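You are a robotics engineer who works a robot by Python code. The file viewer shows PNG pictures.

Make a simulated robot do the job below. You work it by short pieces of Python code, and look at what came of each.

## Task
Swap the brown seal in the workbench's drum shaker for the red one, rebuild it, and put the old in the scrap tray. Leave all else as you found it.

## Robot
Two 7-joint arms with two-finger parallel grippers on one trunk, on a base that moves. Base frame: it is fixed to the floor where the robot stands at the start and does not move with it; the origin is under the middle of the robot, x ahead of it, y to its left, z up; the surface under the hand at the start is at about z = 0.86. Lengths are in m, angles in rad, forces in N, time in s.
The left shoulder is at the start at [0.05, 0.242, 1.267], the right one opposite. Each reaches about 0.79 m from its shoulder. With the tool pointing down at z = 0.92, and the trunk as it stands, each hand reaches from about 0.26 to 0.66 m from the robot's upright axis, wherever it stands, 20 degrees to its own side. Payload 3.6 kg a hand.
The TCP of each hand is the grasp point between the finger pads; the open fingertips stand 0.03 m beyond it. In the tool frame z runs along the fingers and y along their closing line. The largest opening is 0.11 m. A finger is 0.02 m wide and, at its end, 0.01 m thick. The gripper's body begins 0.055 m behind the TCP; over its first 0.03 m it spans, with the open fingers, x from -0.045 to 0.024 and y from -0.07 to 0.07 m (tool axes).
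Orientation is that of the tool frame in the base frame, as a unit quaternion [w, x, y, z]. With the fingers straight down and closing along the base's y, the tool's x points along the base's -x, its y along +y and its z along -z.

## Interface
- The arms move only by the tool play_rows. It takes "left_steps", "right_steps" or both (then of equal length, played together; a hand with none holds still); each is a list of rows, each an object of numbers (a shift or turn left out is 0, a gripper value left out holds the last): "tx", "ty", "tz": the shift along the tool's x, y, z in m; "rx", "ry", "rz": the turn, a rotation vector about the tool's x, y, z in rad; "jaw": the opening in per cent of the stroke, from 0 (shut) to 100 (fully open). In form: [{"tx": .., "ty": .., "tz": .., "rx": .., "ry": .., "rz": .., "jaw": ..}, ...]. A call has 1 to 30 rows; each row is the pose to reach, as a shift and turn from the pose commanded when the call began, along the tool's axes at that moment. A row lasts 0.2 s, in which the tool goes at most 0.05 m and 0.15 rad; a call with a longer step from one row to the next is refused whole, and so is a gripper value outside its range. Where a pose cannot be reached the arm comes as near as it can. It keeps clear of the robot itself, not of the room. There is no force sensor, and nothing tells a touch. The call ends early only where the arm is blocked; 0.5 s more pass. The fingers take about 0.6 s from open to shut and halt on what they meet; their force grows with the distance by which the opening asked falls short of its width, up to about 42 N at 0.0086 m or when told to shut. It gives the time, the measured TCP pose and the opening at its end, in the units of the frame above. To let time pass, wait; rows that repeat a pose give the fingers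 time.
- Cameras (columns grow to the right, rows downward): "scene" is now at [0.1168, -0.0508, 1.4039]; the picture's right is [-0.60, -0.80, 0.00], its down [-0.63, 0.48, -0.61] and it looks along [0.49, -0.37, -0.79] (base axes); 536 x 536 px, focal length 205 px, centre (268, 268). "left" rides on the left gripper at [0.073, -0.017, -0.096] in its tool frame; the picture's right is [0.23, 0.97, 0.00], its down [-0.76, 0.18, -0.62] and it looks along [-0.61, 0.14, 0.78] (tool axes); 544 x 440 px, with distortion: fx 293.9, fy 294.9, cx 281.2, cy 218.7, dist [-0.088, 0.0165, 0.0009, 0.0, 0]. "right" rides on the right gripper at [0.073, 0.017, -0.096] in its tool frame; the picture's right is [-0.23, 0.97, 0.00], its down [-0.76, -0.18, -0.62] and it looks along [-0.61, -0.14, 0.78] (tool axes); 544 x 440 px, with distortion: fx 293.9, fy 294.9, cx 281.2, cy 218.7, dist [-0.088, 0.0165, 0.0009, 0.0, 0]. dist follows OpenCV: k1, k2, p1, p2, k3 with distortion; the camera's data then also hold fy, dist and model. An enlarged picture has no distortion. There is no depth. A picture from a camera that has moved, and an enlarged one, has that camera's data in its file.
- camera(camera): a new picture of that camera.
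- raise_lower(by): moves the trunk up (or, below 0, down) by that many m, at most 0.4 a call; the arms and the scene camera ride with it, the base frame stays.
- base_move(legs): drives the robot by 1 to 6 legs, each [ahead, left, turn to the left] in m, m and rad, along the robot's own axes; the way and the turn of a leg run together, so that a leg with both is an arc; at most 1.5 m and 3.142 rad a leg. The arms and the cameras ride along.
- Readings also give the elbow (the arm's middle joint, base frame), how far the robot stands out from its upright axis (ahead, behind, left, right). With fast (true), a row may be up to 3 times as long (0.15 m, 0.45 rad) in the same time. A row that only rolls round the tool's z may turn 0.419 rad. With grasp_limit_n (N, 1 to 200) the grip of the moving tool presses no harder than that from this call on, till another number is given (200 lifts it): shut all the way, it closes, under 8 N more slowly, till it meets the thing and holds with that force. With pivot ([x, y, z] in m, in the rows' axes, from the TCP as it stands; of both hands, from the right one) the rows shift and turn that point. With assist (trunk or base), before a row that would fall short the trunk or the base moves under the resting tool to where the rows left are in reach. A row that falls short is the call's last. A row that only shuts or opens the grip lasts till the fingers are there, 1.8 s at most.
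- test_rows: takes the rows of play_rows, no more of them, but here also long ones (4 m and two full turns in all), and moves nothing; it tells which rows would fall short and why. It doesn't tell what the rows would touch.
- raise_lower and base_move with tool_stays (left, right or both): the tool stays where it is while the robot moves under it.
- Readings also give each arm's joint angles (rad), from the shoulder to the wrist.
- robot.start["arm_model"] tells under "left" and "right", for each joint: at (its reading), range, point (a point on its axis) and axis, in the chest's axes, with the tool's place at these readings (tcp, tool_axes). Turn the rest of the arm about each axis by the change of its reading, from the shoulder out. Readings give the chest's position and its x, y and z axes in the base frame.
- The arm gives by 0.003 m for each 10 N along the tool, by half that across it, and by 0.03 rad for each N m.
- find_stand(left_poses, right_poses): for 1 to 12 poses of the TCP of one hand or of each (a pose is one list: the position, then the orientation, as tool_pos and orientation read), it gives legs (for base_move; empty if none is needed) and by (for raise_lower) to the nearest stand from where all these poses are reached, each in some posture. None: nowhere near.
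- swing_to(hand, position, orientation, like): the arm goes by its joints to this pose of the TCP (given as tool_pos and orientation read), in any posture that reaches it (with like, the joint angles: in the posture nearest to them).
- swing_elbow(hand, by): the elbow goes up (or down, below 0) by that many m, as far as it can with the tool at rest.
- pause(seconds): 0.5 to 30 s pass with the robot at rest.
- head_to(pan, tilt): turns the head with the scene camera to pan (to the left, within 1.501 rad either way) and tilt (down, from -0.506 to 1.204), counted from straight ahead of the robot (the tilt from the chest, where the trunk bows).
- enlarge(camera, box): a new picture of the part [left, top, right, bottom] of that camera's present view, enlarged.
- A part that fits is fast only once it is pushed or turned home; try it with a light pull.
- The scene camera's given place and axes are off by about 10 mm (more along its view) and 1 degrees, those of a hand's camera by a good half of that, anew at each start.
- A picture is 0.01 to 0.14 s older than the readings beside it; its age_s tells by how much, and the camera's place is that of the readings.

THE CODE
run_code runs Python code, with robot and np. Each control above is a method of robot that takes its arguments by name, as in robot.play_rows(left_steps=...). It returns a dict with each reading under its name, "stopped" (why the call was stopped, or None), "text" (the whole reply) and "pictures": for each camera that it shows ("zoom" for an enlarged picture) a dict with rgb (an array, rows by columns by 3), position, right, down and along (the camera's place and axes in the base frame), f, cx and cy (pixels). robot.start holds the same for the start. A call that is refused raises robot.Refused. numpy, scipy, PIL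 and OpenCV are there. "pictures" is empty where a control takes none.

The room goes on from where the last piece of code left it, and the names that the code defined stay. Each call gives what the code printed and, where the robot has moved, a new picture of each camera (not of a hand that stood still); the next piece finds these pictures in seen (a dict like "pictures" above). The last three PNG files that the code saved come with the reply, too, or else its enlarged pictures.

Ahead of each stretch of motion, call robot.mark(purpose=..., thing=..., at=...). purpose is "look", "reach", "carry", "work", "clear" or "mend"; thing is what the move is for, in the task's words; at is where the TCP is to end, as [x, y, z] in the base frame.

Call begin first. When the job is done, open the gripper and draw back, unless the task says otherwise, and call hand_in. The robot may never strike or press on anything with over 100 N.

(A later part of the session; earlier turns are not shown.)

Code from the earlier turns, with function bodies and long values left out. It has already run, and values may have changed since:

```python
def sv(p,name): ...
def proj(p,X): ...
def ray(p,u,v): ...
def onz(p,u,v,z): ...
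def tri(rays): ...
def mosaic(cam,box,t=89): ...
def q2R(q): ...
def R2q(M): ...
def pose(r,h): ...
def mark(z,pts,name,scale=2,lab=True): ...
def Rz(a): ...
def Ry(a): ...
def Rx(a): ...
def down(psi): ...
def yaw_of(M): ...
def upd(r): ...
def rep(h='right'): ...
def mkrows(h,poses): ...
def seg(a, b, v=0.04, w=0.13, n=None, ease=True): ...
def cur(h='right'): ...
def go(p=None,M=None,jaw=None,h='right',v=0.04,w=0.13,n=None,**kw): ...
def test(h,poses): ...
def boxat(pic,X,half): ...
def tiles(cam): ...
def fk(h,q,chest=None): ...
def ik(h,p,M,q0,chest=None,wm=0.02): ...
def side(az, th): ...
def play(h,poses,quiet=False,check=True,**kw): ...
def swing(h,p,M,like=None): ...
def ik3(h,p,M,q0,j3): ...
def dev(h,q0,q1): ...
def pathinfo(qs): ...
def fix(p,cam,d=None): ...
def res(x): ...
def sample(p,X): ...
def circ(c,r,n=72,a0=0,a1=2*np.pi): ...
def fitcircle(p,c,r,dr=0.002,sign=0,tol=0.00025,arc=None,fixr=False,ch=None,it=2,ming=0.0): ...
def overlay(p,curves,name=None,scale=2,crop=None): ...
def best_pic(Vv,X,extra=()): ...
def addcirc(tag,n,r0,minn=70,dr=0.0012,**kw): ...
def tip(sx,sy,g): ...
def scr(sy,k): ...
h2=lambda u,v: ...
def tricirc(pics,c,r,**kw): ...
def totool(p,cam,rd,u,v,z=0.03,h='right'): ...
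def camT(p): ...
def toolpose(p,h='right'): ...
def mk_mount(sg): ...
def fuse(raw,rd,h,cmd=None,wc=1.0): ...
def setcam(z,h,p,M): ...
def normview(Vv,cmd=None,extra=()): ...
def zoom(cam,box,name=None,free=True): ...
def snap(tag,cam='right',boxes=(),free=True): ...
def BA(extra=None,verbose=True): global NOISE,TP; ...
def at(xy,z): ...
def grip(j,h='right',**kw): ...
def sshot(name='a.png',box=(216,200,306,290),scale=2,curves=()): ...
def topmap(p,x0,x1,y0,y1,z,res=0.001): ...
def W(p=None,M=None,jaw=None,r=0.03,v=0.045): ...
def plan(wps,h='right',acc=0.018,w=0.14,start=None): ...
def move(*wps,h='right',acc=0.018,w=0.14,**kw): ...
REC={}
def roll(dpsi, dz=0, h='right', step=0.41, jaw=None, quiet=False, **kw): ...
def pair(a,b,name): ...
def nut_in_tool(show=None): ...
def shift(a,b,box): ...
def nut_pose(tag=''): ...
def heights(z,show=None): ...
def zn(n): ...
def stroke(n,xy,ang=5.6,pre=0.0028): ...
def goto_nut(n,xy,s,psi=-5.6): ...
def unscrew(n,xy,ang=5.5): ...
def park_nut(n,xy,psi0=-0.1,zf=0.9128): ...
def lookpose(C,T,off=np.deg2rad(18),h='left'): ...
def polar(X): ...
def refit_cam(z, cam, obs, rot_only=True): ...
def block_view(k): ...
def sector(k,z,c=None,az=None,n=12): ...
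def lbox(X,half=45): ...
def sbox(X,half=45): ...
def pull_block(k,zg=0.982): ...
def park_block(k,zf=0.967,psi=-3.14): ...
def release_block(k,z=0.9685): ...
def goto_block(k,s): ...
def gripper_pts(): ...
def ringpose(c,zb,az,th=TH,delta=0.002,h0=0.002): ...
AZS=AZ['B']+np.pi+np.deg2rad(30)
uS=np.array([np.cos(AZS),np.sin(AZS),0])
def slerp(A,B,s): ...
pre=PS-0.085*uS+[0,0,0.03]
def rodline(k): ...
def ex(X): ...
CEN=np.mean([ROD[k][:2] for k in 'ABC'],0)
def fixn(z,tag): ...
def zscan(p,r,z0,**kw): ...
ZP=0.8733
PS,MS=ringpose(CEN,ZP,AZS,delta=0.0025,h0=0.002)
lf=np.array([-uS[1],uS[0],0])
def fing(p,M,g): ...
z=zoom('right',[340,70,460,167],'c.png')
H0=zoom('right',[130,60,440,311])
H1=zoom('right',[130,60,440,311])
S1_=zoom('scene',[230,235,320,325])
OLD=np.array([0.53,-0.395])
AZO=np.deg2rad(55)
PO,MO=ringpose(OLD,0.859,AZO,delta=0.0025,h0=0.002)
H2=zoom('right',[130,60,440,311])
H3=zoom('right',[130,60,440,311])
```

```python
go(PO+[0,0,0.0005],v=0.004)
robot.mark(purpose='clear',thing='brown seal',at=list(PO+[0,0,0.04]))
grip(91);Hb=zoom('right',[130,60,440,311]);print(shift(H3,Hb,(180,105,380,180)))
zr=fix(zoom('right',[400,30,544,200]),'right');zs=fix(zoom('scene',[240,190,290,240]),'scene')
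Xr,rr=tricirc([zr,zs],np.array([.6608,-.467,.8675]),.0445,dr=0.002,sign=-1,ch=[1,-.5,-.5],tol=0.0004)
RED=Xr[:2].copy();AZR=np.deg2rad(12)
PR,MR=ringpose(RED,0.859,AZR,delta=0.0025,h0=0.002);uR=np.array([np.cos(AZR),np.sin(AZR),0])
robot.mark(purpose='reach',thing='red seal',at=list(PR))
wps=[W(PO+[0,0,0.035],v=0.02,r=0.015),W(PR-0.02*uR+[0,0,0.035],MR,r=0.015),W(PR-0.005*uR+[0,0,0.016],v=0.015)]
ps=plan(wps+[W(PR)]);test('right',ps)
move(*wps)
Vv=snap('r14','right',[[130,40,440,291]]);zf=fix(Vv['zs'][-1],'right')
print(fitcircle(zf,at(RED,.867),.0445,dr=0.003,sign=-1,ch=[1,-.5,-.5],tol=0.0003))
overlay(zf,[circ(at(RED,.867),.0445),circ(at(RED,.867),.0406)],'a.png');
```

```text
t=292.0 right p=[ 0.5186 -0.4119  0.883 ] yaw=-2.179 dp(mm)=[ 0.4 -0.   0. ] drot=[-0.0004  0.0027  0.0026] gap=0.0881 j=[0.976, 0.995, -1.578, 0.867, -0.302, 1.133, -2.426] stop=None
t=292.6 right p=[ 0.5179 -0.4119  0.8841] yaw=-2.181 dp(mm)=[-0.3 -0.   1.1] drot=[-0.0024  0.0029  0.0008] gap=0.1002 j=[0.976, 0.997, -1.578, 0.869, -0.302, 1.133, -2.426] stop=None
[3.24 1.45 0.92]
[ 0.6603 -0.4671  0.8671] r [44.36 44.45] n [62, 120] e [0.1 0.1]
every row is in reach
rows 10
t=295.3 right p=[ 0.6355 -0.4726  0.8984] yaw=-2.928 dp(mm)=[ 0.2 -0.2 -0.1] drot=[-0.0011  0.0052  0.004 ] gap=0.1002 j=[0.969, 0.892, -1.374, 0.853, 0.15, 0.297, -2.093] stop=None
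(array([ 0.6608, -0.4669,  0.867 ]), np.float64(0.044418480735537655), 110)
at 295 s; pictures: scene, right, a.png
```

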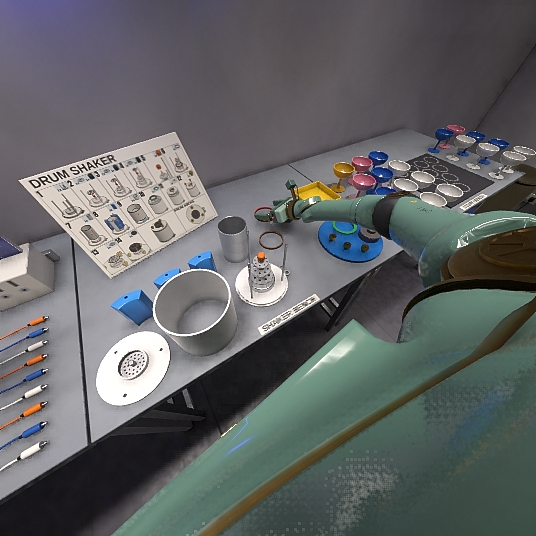

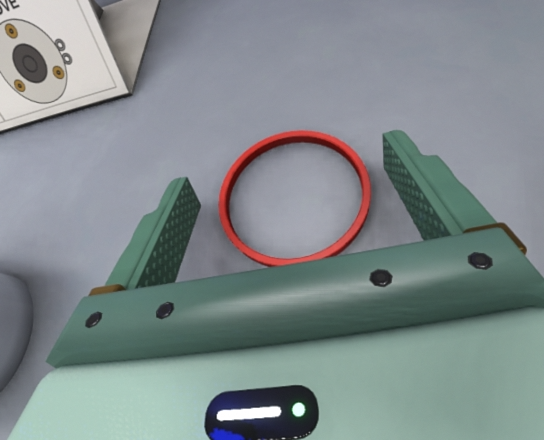

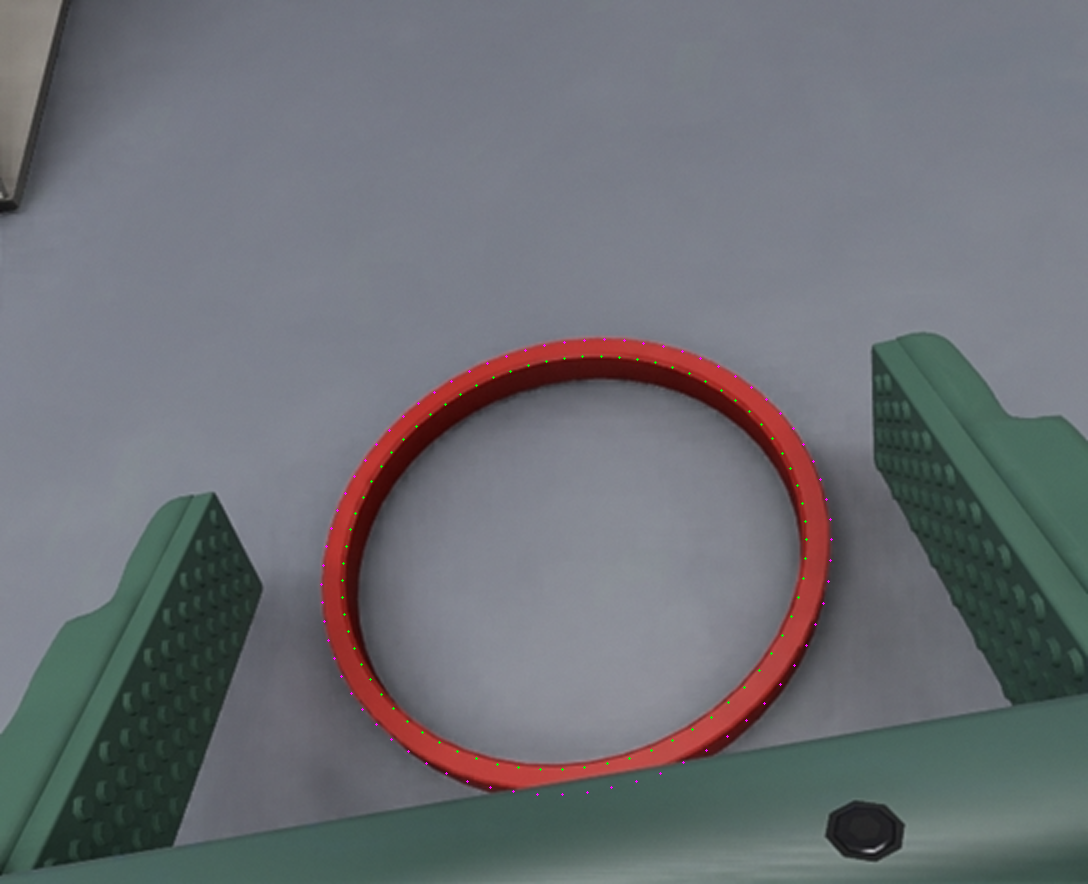

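```python
def ring_in_hand(z,r=.04445,ch=[1,-.5,-.5]):
    # level ring held in the slanted hand: centre of its top face in the tool frame
    zf=fix(z,'right');p,M=z['tool'];u=M[:,2].copy();u[2]=0;u/=np.linalg.norm(u)
    c=p+M@np.array([-0.0097,0,0.03])-u*0.0025+[0,0,0.006]
    f=fitcircle(zf,c,r,dr=0.002,sign=-1,ch=ch,tol=0.0002)
    X=zf['position']+(f[0]-zf['position'])*r/f[1];v=X-c
    print('ring offset along,left,up (mm)',np.round([v@u*1000,v@np.array([-u[1],u[0],0])*1000,v[2]*1000],2),'n',f[2]);return M.T@(X-p)
RED=np.array([0.6607,-0.4669]);PR,MR=ringpose(RED,0.859,AZR,delta=0.0025,h0=0.0017)
go(PR,jaw=87,v=0.008);grip(0,grasp_limit_n=22)
H4=zoom('right',[130,60,440,311]);ring_in_hand(H4);ring_in_hand(H2,ch=[1,0,-1])
robot.mark(purpose='carry',thing='red seal',at=list(PS))
top=PS+[0,0,0.172]
move(W(PR+[0,0,0.05],v=0.02,r=0.02),W([0.54,-0.42,top[2]],slerp(MR,MS,0.55),r=0.06),W(top+[0,0,0.003],MS,r=0.01,v=0.035),W(PS+[0,0,0.14],v=0.015),acc=0.014)
H5=zoom('right',[130,60,440,311]);rt=ring_in_hand(H5);pair(H2,H5,'a.png')
p,M=cur()[:2];print('ring centre',p+M@rt)
Lq=zoom('left',lbox(at(CEN,1.02),50),'c.png');sshot('b.png',(220,205,320,305));
```

```text
t=297.2 right p=[ 0.6403 -0.4716  0.8836] yaw=-2.933 dp(mm)=[-0.3 -0.4  1.4] drot=[ 0.0023  0.0039 -0.0011] gap=0.0954 j=[0.956, 0.817, -1.361, 0.724, 0.129, 0.363, -2.121] stop=None
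t=298.0 right p=[ 0.6403 -0.4712  0.8837] yaw=-2.932 dp(mm)=[-0.3 -0.   1.5] drot=[-0.0027 -0.0022  0.0002] gap=0.0881 j=[0.949, 0.815, -1.347, 0.724, 0.131, 0.361, -2.135] stop=None
ring offset along,left,up (mm) [0.26 0.12 0.11] n 109
ring offset along,left,up (mm) [0.46 0.14 0.4 ] n 93
rows 18
t=302.0 right p=[ 0.4013 -0.2753  1.0378] yaw=-1.623 dp(mm)=[1.  0.8 1. ] drot=[-0.0024 -0.0002  0.0012] gap=0.0881 j=[1.555, 1.34, -1.925, 1.78, -0.661, 1.098, -2.11] stop=None
ring offset along,left,up (mm) [0.41 0.17 0.03] n 105
ring centre [ 0.4013 -0.2551  1.0213]
at 302 s; pictures: scene, right, a.png, c.png, b.png
```

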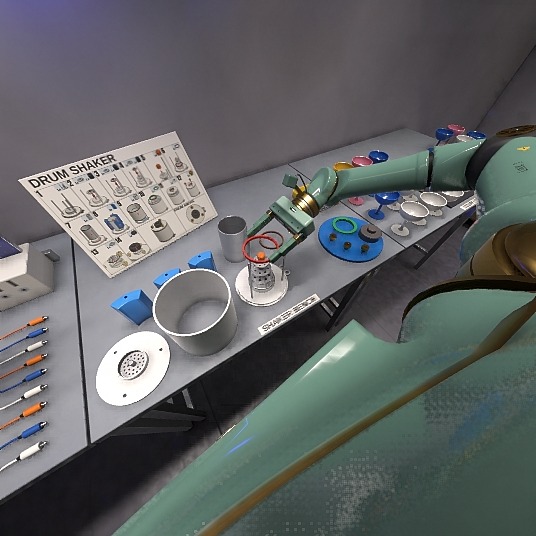

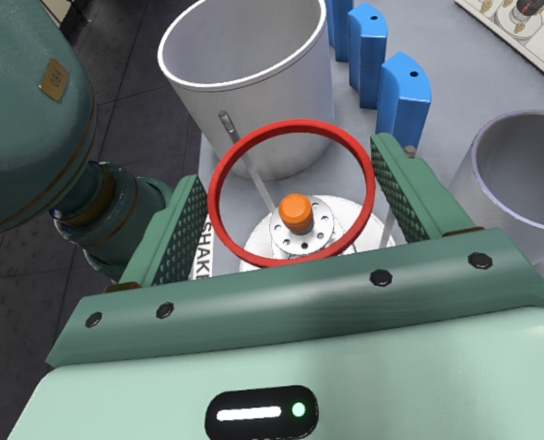

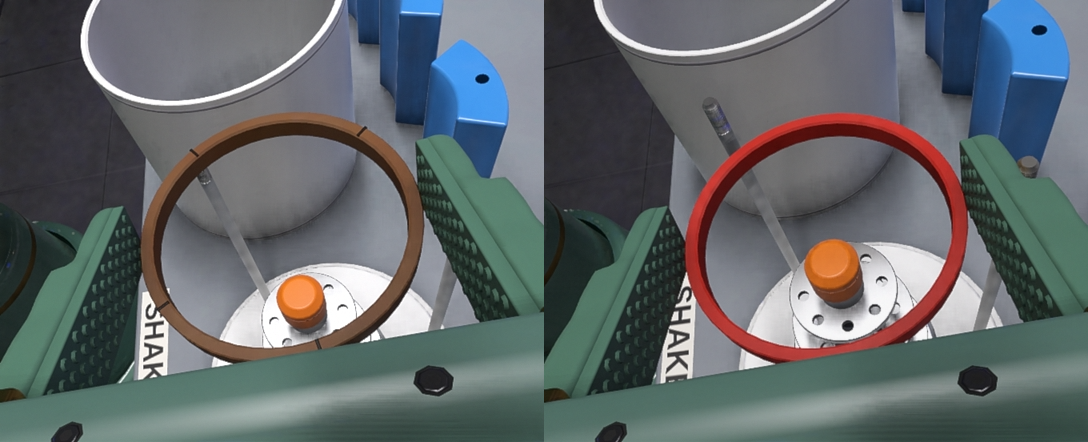

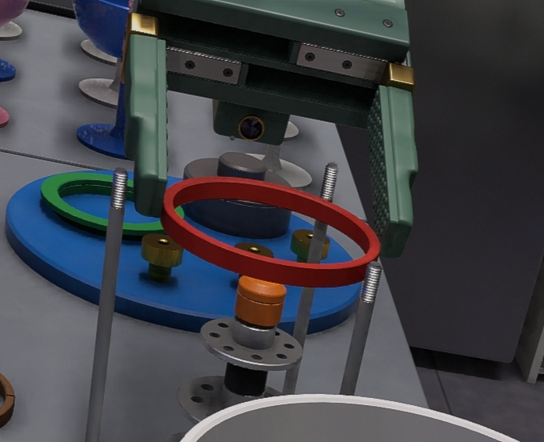

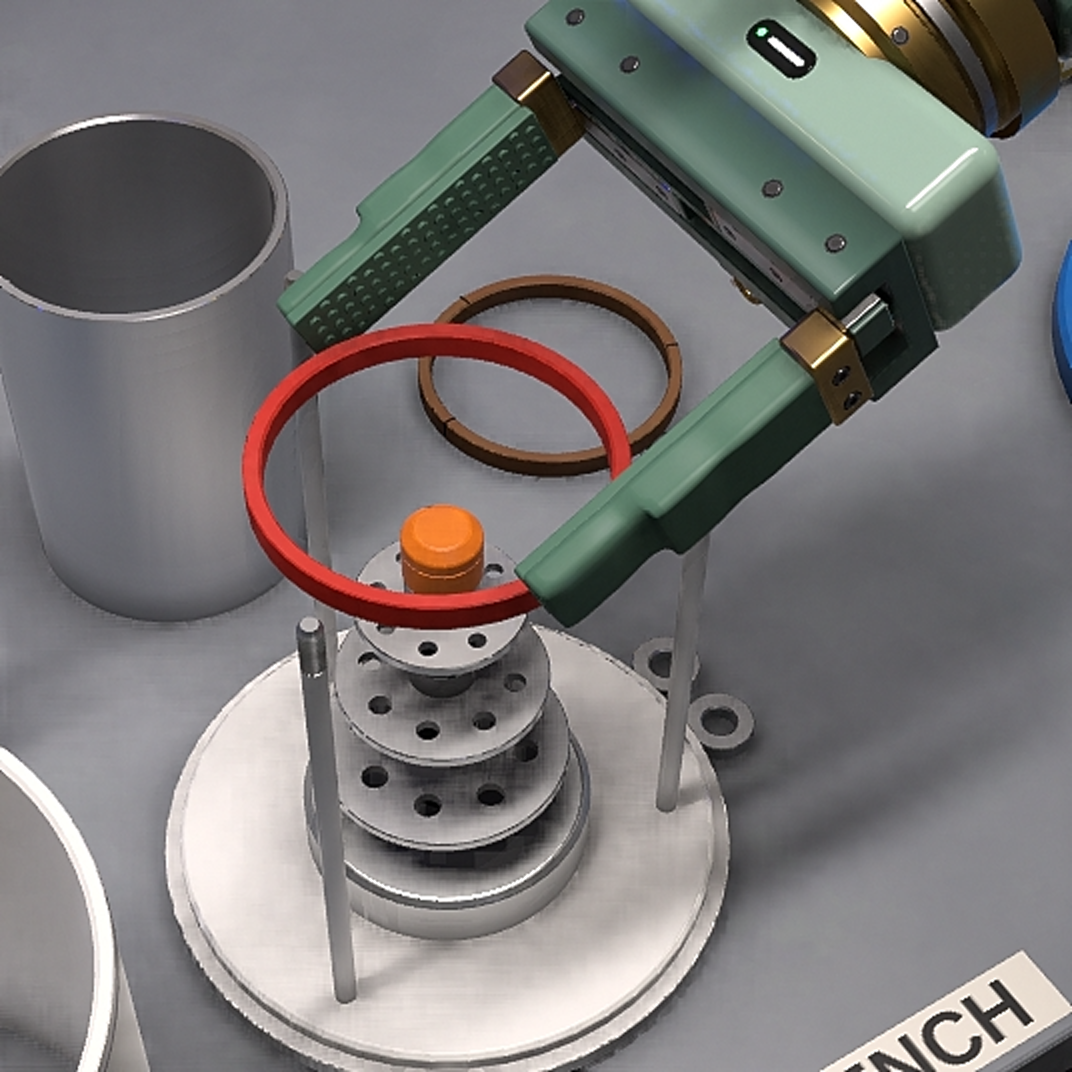

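```python
PS2=PS-0.0003*uS
move(W(PS2+[0,0,0.05],v=0.025,r=0),W(PS2+[0,0,0.0235],v=0.008),acc=0.012)
H6=zoom('right',[130,60,440,311]);rt=ring_in_hand(H6);zf=fix(H6,'right');p,M=H6['tool'];print('ring',p+M@rt)
print('plate',fitcircle(zf,at(CEN,.8733),.074,dr=.0012,fixr=True),'boss',fitcircle(zf,at(CEN,.8935),.039,dr=.001,fixr=True))
Sq=zoom('scene',[232,252,302,322]);zs=fix(Sq,'scene')
print('scene ring',fitcircle(zs,at(CEN,(p+M@rt)[2]),.04445,dr=0.002,sign=-1,ch=[1,-.5,-.5],fixr=True),'plate',fitcircle(zs,at(CEN,.8733),.074,dr=.0012,fixr=True))
overlay(zf,[circ(at(CEN,.8935),.039),circ(at(CEN,.8733),.074),circ(p+M@rt,.04445)],'a.png');overlay(zs,[],'b.png');
```

```text
rows 9
t=304.2 right p=[ 0.4007 -0.2767  0.9201] yaw=-1.623 dp(mm)=[ 0.4 -0.3 -0.2] drot=[-0.0024 -0.0002  0.0012] gap=0.0881 j=[1.269, 1.15, -1.943, 1.513, -0.473, 1.068, -2.464] stop=None
ring offset along,left,up (mm) [ 0.37  0.19 -0.28] n 76
ring [ 0.4015 -0.2557  0.9044]
plate (array([ 0.4016, -0.2556,  0.8733]), 0.074, 40) boss (array([ 0.4015, -0.2559,  0.8935]), 0.039, 52)
scene ring (array([ 0.4016, -0.2558,  0.9044]), 0.04445, 71) plate (array([ 0.4013, -0.2551,  0.8733]), 0.074, 86)
at 304 s; pictures: scene, right, a.png, b.png
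```

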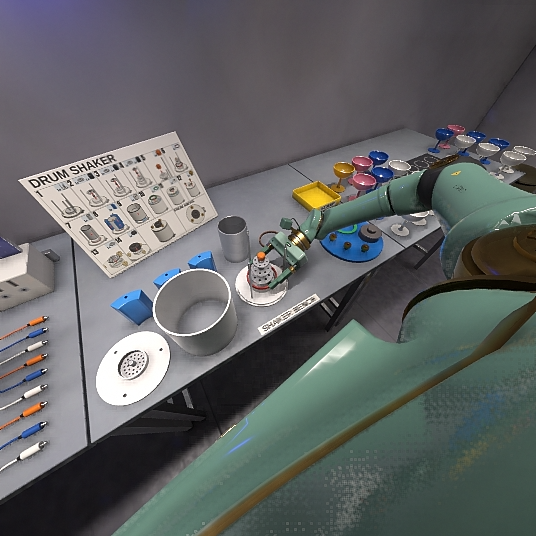

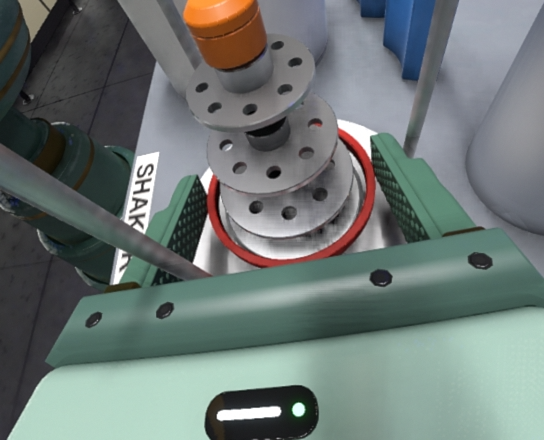

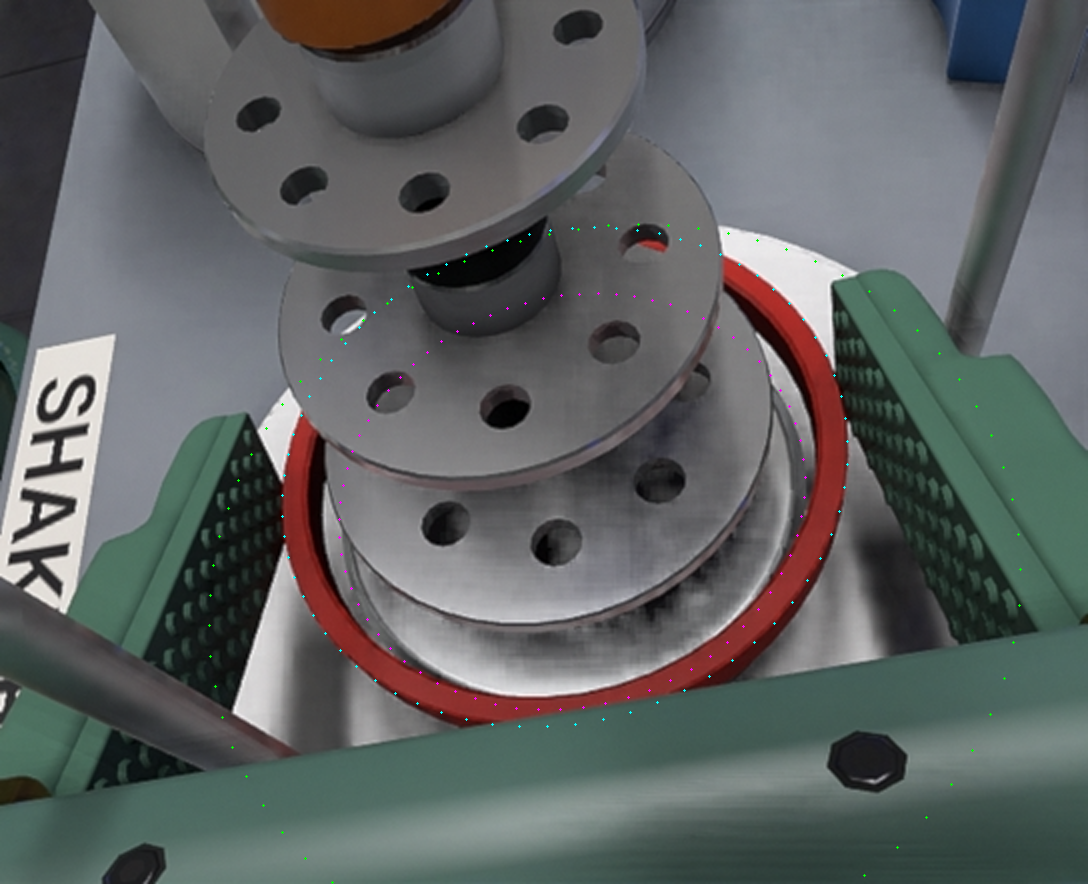

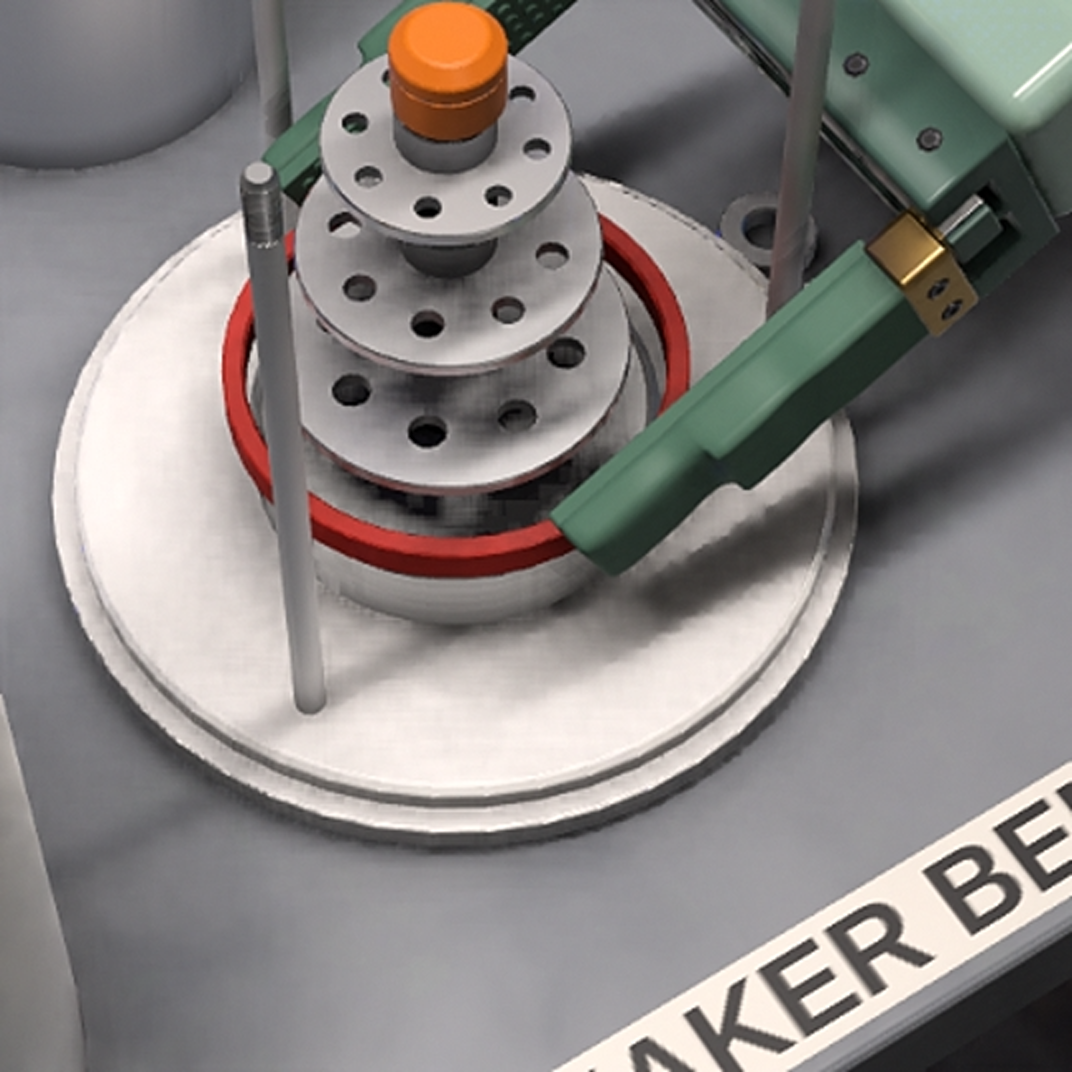

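```python
robot.mark(purpose='work',thing='red seal',at=list(PS2))
go(PS2+[0,0,-0.0015],v=0.004)
H7=zoom('right',[130,60,440,311]);rt=ring_in_hand(H7);pair(H6,H7,'a.png')
Sq=zoom('scene',[232,252,302,322]);zs=fix(Sq,'scene')
print(zscan(zs,.04445,.881,dr=0.002,sign=-1,ch=[1,-.5,-.5]),zscan(zs,.074,.8733,dr=.0012));overlay(zs,[circ(at(CEN,.8733),.0445)],'b.png');
```

```text
t=306.1 right p=[ 0.4006 -0.2758  0.8967] yaw=-1.625 dp(mm)=[0.3 0.6 1.4] drot=[ 0.0026 -0.0039 -0.001 ] gap=0.0881 j=[1.229, 1.096, -1.967, 1.436, -0.417, 1.084, -2.552] stop=None
ring offset along,left,up (mm) [0.24 0.13 0.21] n 64
(array([ 0.4012, -0.2558,  0.8801]), np.float64(44.55), 69) (array([ 0.4015, -0.2554,  0.8728]), np.float64(74.11), 78)
at 306 s; pictures: scene, right, a.png, b.png
```

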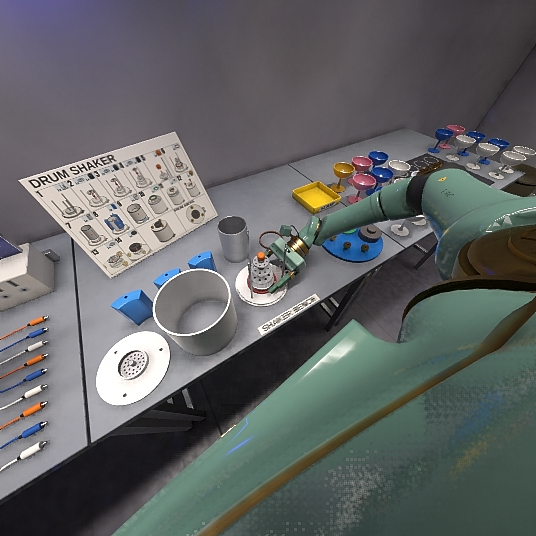

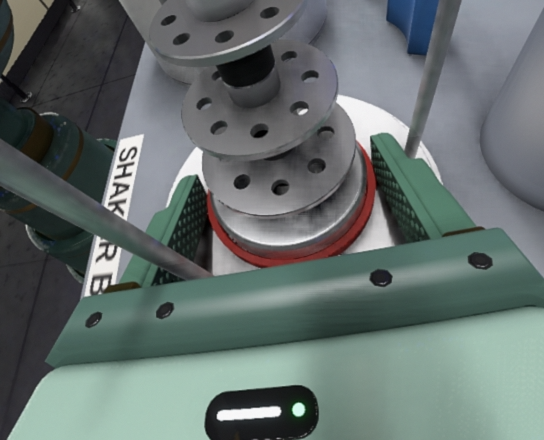

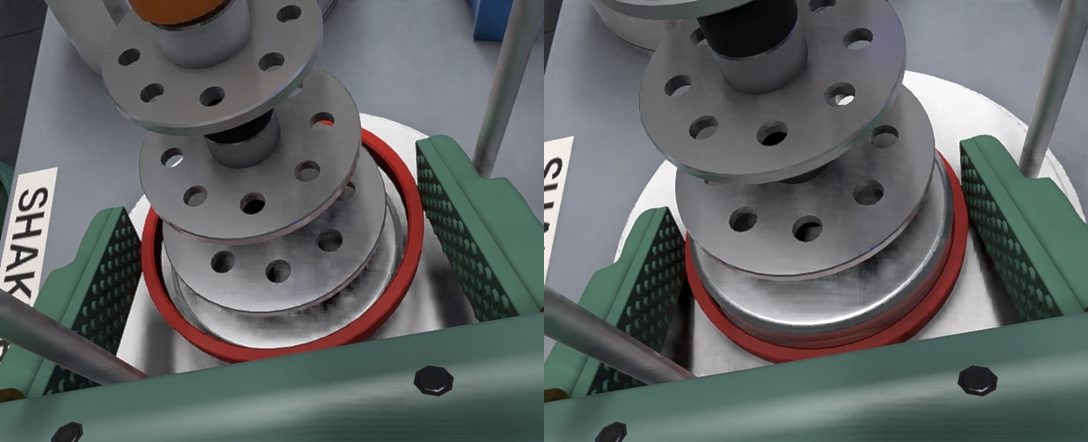

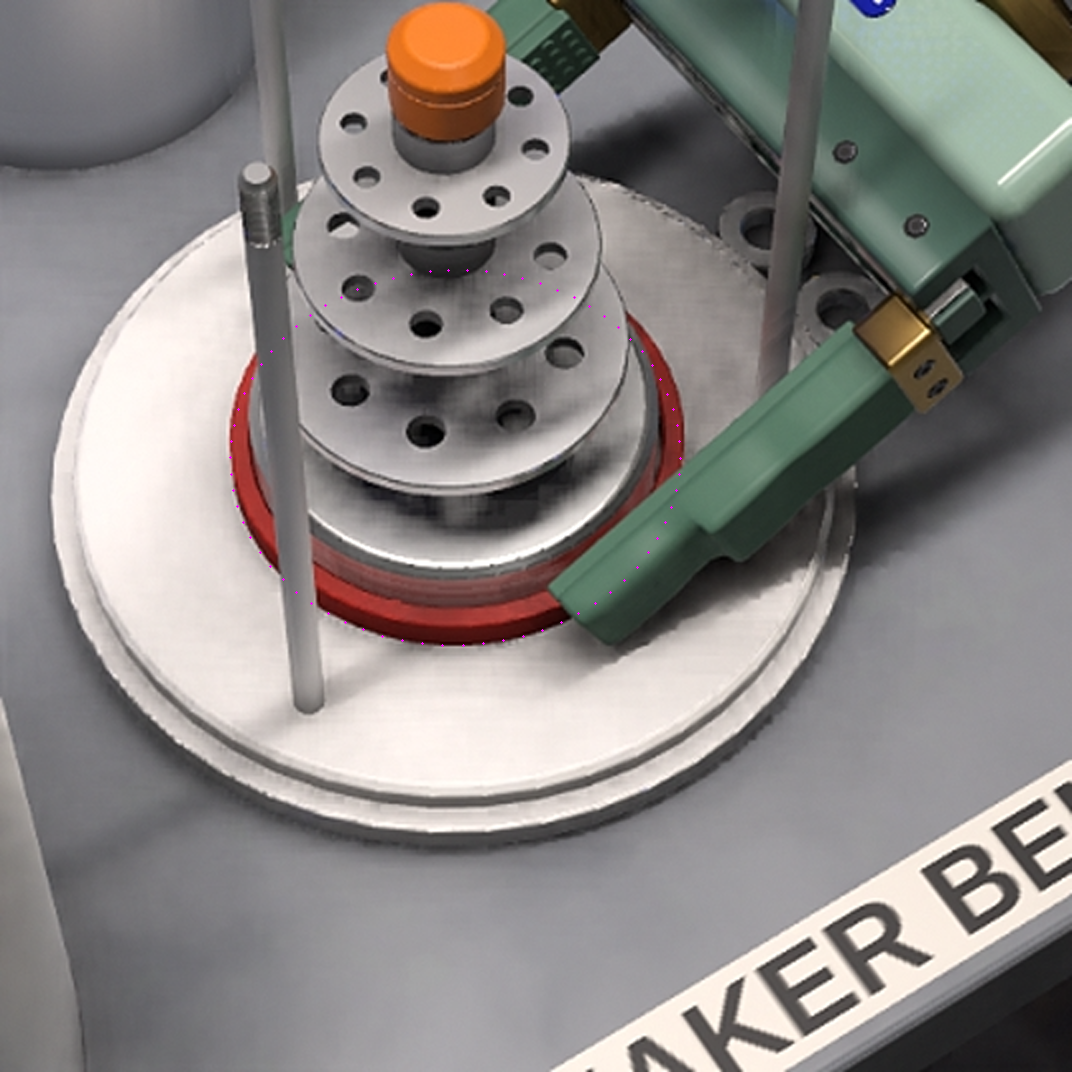

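```python
robot.mark(purpose='clear',thing='red seal',at=list(pre))
play('right',[(PS2+[0,0,-0.0005],MS,86),(PS2+0.0004*lf,MS,86),(PS2+0.0004*lf,MS,86)],check=False)
pT,MT=REC['tube']['dst']
robot.mark(purpose='reach',thing='inner tube',at=list(pT))
move(W(PS-0.02*uS+[0,0,0.006]+0.0005*lf,v=0.008,r=0.008),W(pre-0.015*uS+[0,0,0.01],v=0.03,r=0.02),W([0.48,-0.41,1.03],slerp(MS,MT,0.5),90,r=0.06),W(at(pT,1.065),MT,92,r=0.015),W(at(pT,1.035),v=0.02),w=0.148)
z=zoom('right',[150,30,430,257]);zf=fix(z,'right');f=fitcircle(zf,at(pT,.9865),.04127,dr=0.0012);print(f,pT)
overlay(zf,[circ(at(pT,.9865),.04127)],'a.png')
Sq=zoom('scene',[232,252,302,322]);zs=fix(Sq,'scene')
print(zscan(zs,.04445,.881,dr=0.002,sign=-1,ch=[1,-.5,-.5]),zscan(zs,.074,.8733,dr=.0012));overlay(zs,[],'b.png');
```

```text
t=307.1 right p=[ 0.4003 -0.2759  0.8967] yaw=-1.623 dp(mm)=[ 0.4  0.5 -0.1] drot=[ 0.0006 -0.0035  0.0009] gap=0.0953 j=[1.229, 1.1, -1.967, 1.44, -0.419, 1.08, -2.55] stop=None
rows 21
t=311.9 right p=[ 0.5542 -0.2607  1.0352] yaw=3.090 dp(mm)=[-0.8  1.3  0.2] drot=[-0.0019  0.0021  0.0014] gap=0.101 j=[1.937, 0.585, -2.201, 1.34, -1.609, 1.401, 0.264] stop=None
(array([ 0.5546, -0.262 ,  0.9865]), np.float64(0.04126499034649138), 120) [ 0.555  -0.262   0.9783]
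(array([ 0.4012, -0.2558,  0.8803]), np.float64(44.56), 92) (array([ 0.4016, -0.2553,  0.8729]), np.float64(74.01), 87)
at 312 s; pictures: scene, right, a.png, b.png
```

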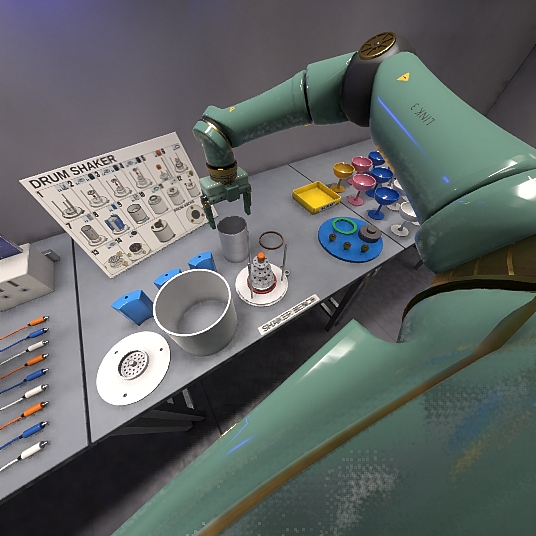

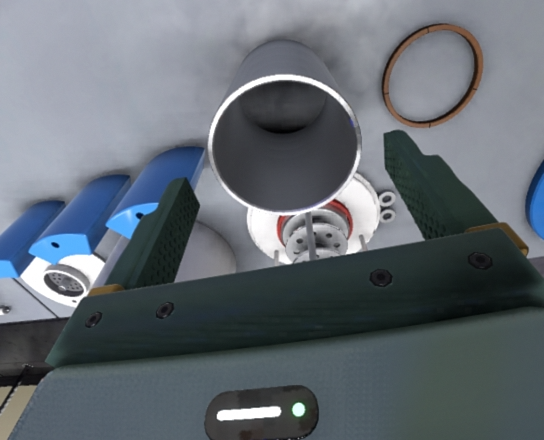

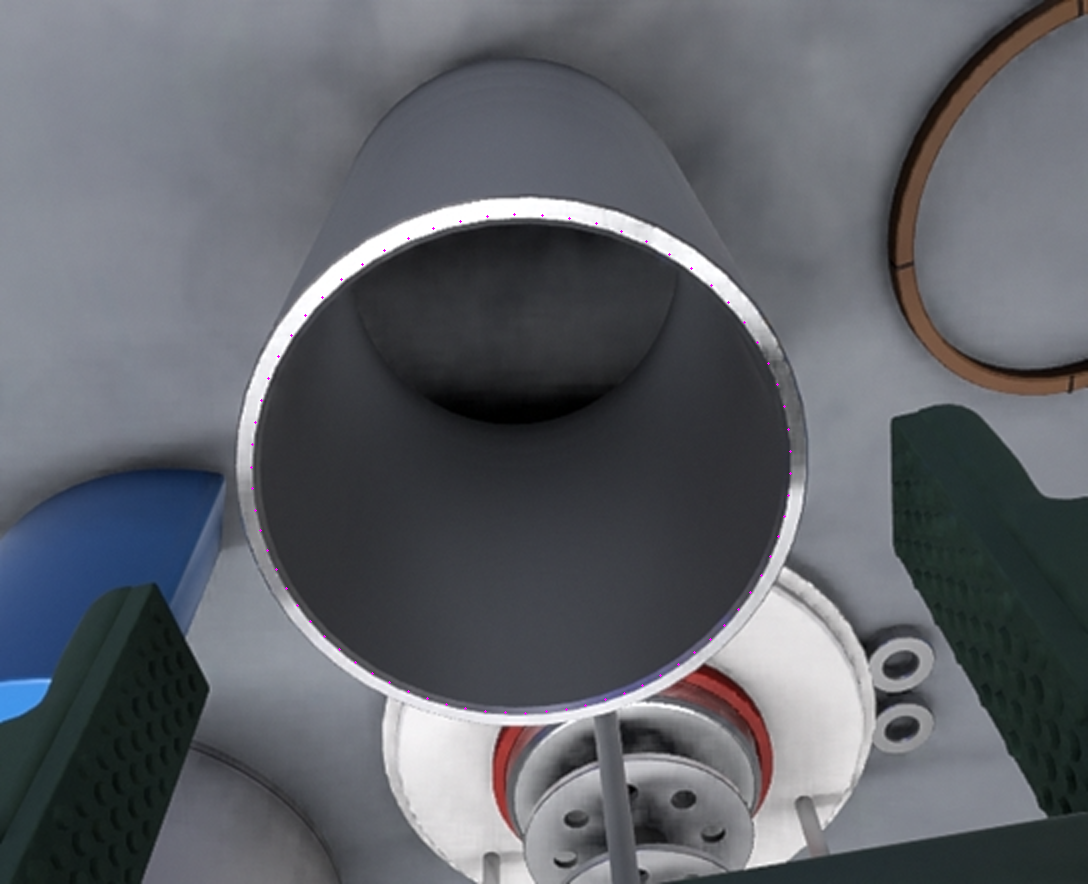

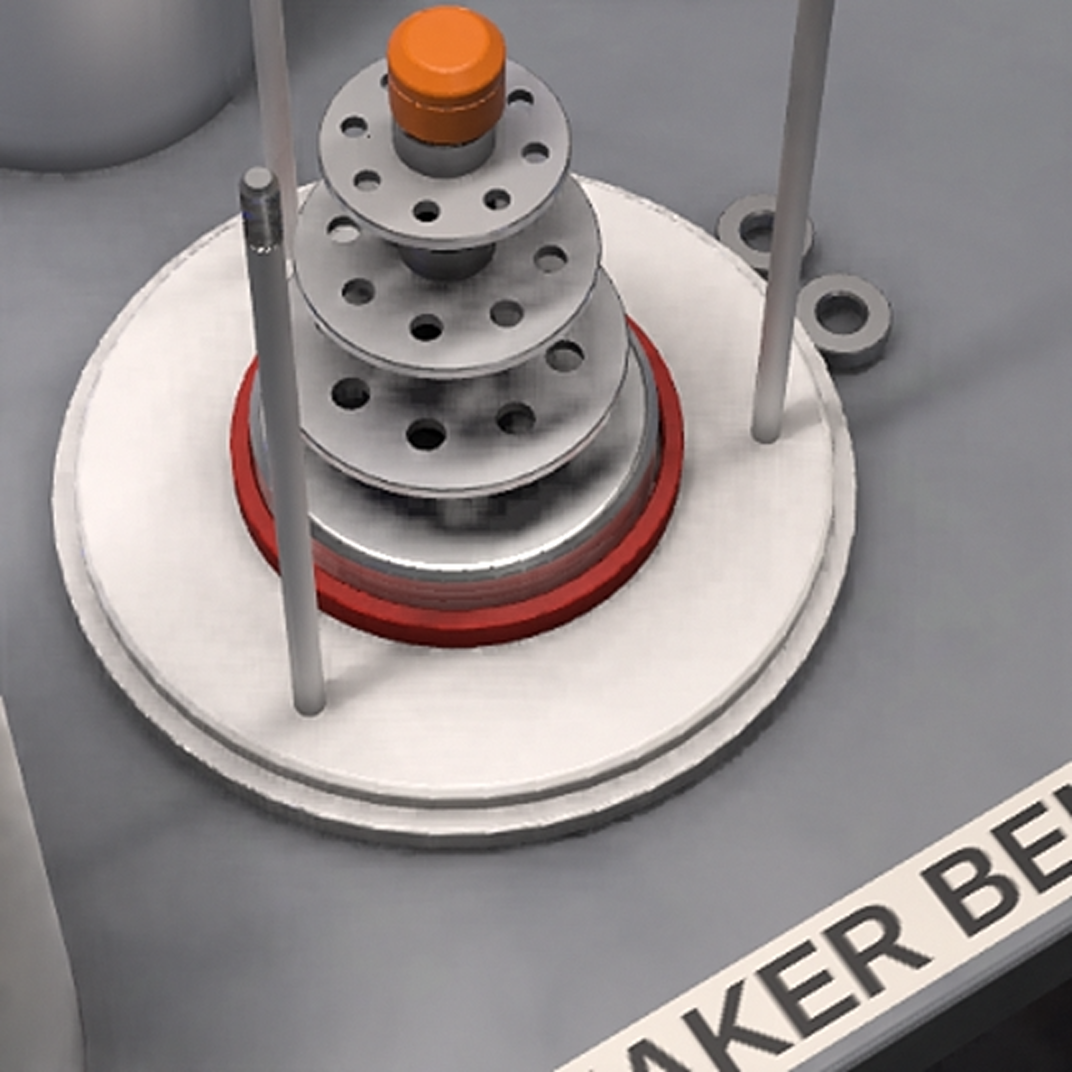

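```python
pg=np.array([0.5547,-0.262,0.9783])
go(pg,jaw=89,v=0.025,quiet=True);grip(0,grasp_limit_n=30)
robot.mark(purpose='carry',thing='inner tube',at=list(at(CEN,1.0)))
move(W(at(pg,1.165),v=0.04,r=0.02),W(at(CEN,1.165),r=0.012,v=0.035),W(at(CEN,1.05),v=0.03,r=0),W(at(CEN,1.0165),v=0.012),acc=0.013)
H=zoom('right',[140,60,440,303]);print('rim',shift(REC['tube']['pic1'],H,(150,100,380,135)),'bottom',shift(REC['tube']['pic1'],H,(190,150,335,200)))
pair(REC['tube']['pic1'],H,'c.png')
Hz=zoom('right',[190,0,380,154]);zf=fix(Hz,'right')
overlay(zf,[circ(at(CEN,.8975),.044),circ(at(CEN,.881),.0445),circ(at(CEN,.8733),.074)],'a.png')
Sq=zoom('scene',[232,252,302,322]);zs=fix(Sq,'scene');overlay(zs,[circ(at(CEN,.8975),.044),circ(at(CEN,.881),.0445),circ(at(CEN,.8733),.074)],'b.png');
```

```text
t=314.3 right p=[ 0.555  -0.2619  0.9784] yaw=3.090 dp(mm)=[0.3 0.1 0.1] drot=[0.0001 0.004  0.0014] gap=0.0879 j=[1.812, 0.564, -2.194, 1.292, -1.628, 1.299, 0.302] stop=None
rows 21
t=318.9 right p=[ 0.4015 -0.2552  1.0161] yaw=3.090 dp(mm)=[ 0.1  0.3 -0.4] drot=[0.0021 0.0039 0.0014] gap=0.0879 j=[2.032, 0.922, -2.213, 2.084, -1.927, 1.381, 0.744] stop=None
rim [-0.21 -0.28  0.9 ] bottom [-25.14 -36.44   0.13]
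at 319 s; pictures: scene, right, c.png, a.png, b.png
```

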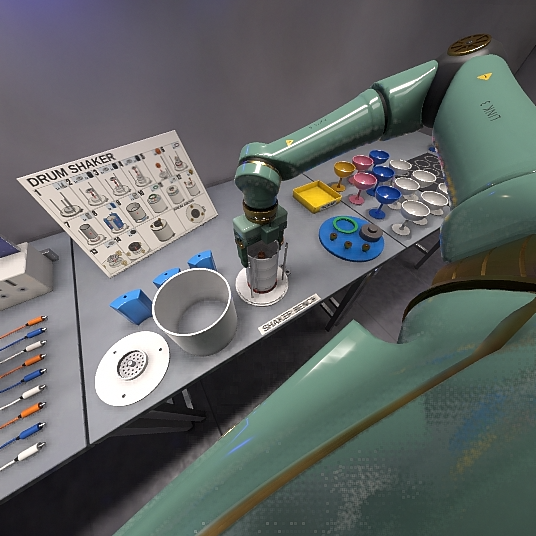

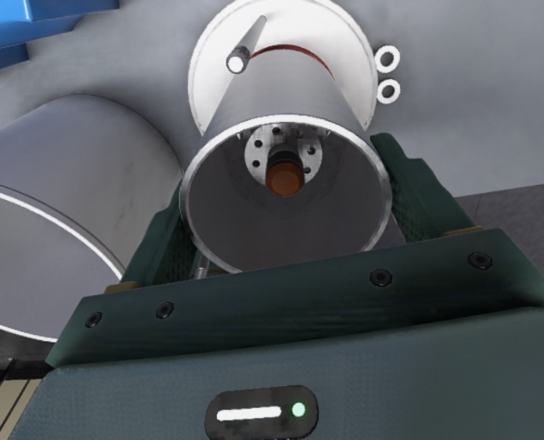

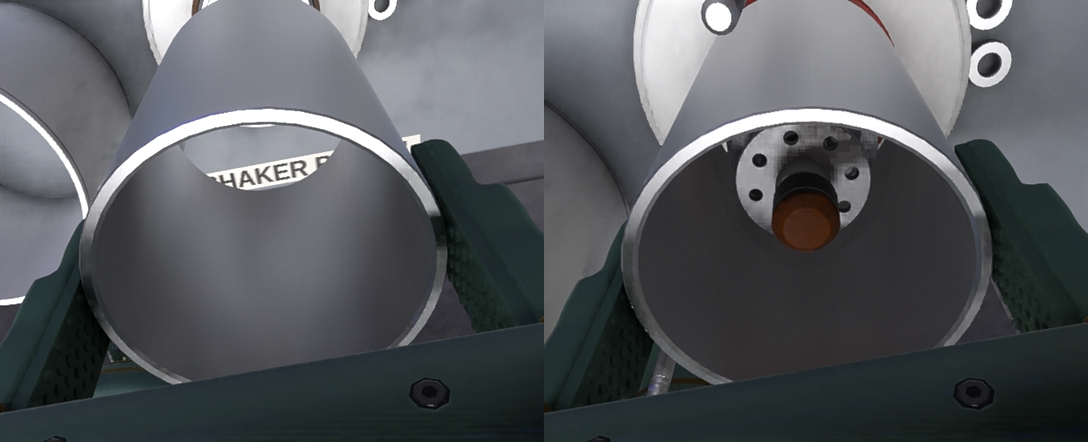

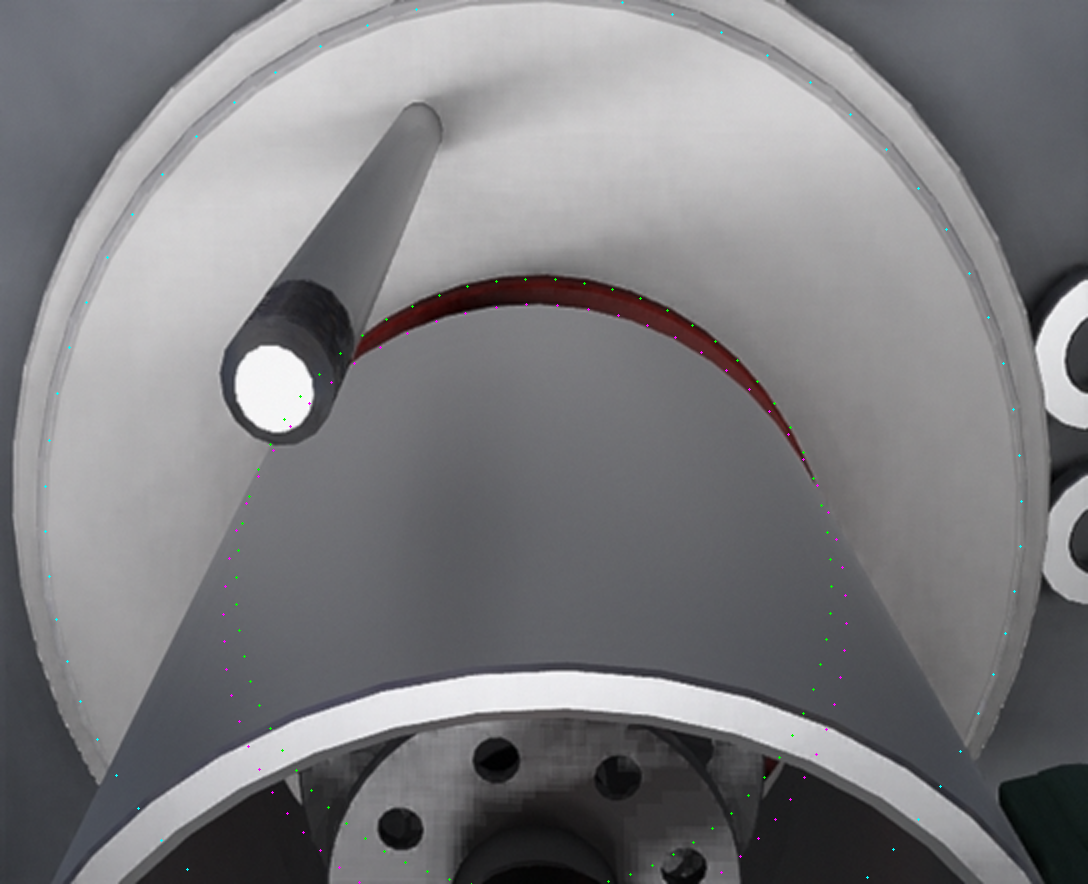

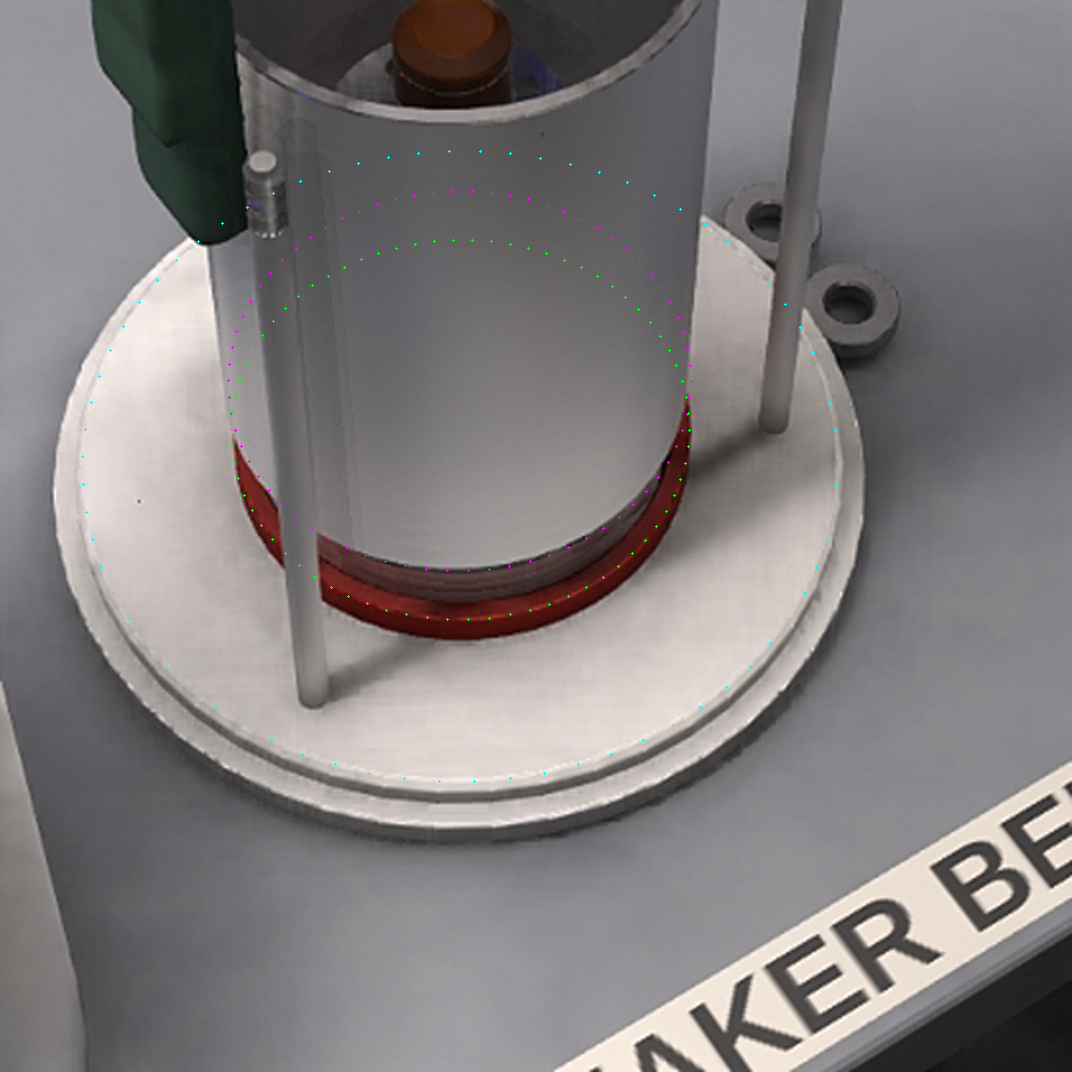

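```python
robot.mark(purpose='work',thing='inner tube',at=list(at(CEN,1.0)))
go(at(CEN,0.9975),v=0.004)
robot.mark(purpose='clear',thing='inner tube',at=list(at(CEN,1.08)))
a=cur();play('right',[(at(CEN,.9995),a[1],0),(at(CEN,1.0),a[1],89),(at(CEN,1.0),a[1],89),(at(CEN,1.0),a[1],89)],check=False)
def blk_reach(k,frm,jaw0=None,zc=1.09):
    p,M=REC['blk'+k]['dst'];robot.mark(purpose='reach',thing='blue block',at=list(p))
    move(W(at(frm,zc-0.02),v=0.035,r=0),W(at(frm,zc),r=0.018),W(at(p,zc),M,74,r=0.03),W(at(p,1.005),v=0.03),w=0.148)
    z=zoom('right',[170,40,400,226]);zf=fix(z,'right');f=fitcircle(zf,at(p,.9587),.0035,dr=0.002,sign=1,it=3);print('hole',f,p)
    c=p[:2]-0.0622*M[:2,0];overlay(zf,[sector(k,.9587,c,np.arctan2(M[1,0],M[0,0])),circ(at(p,.9587),.0035,12)],'a.png');return f
f=blk_reach('C',CEN)
Sq=zoom('scene',[220,222,305,307]);zs=fix(Sq,'scene');print('tube top',zscan(zs,.04127,1.008,dr=0.0012),'plate',zscan(zs,.074,.8733,dr=.0012));overlay(zs,[],'b.png');
```

```text
t=320.3 right p=[ 0.4013 -0.2548  1.0003] yaw=3.090 dp(mm)=[-0.1  0.7  2.8] drot=[0.0021 0.0019 0.0014] gap=0.0879 j=[1.986, 0.913, -2.217, 2.068, -1.951, 1.346, 0.763] stop=None
t=321.4 right p=[ 0.4025 -0.2549  1.0006] yaw=3.090 dp(mm)=[1.1 0.6 0.6] drot=[0.0001 0.002  0.0014] gap=0.0979 j=[1.988, 0.915, -2.217, 2.072, -1.953, 1.347, 0.766] stop=None
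rows 13
t=324.6 right p=[ 0.5243 -0.1343  1.0041] yaw=3.140 dp(mm)=[-0.7  0.7 -0.9] drot=[ 0.004   0.002  -0.0036] gap=0.0819 j=[1.847, 0.403, -2.061, 1.456, -1.735, 1.395, 0.571] stop=None
hole (array([ 0.5248, -0.1349,  0.9587]), np.float64(0.0036952933259609844), 120) [ 0.525 -0.135  0.968]
tube top (array([ 0.4021, -0.2546,  1.0092]), np.float64(41.2), 115) plate (array([ 0.4015, -0.2554,  0.8737]), np.float64(74.29), 62)
at 325 s; pictures: scene, right, a.png, b.png
```

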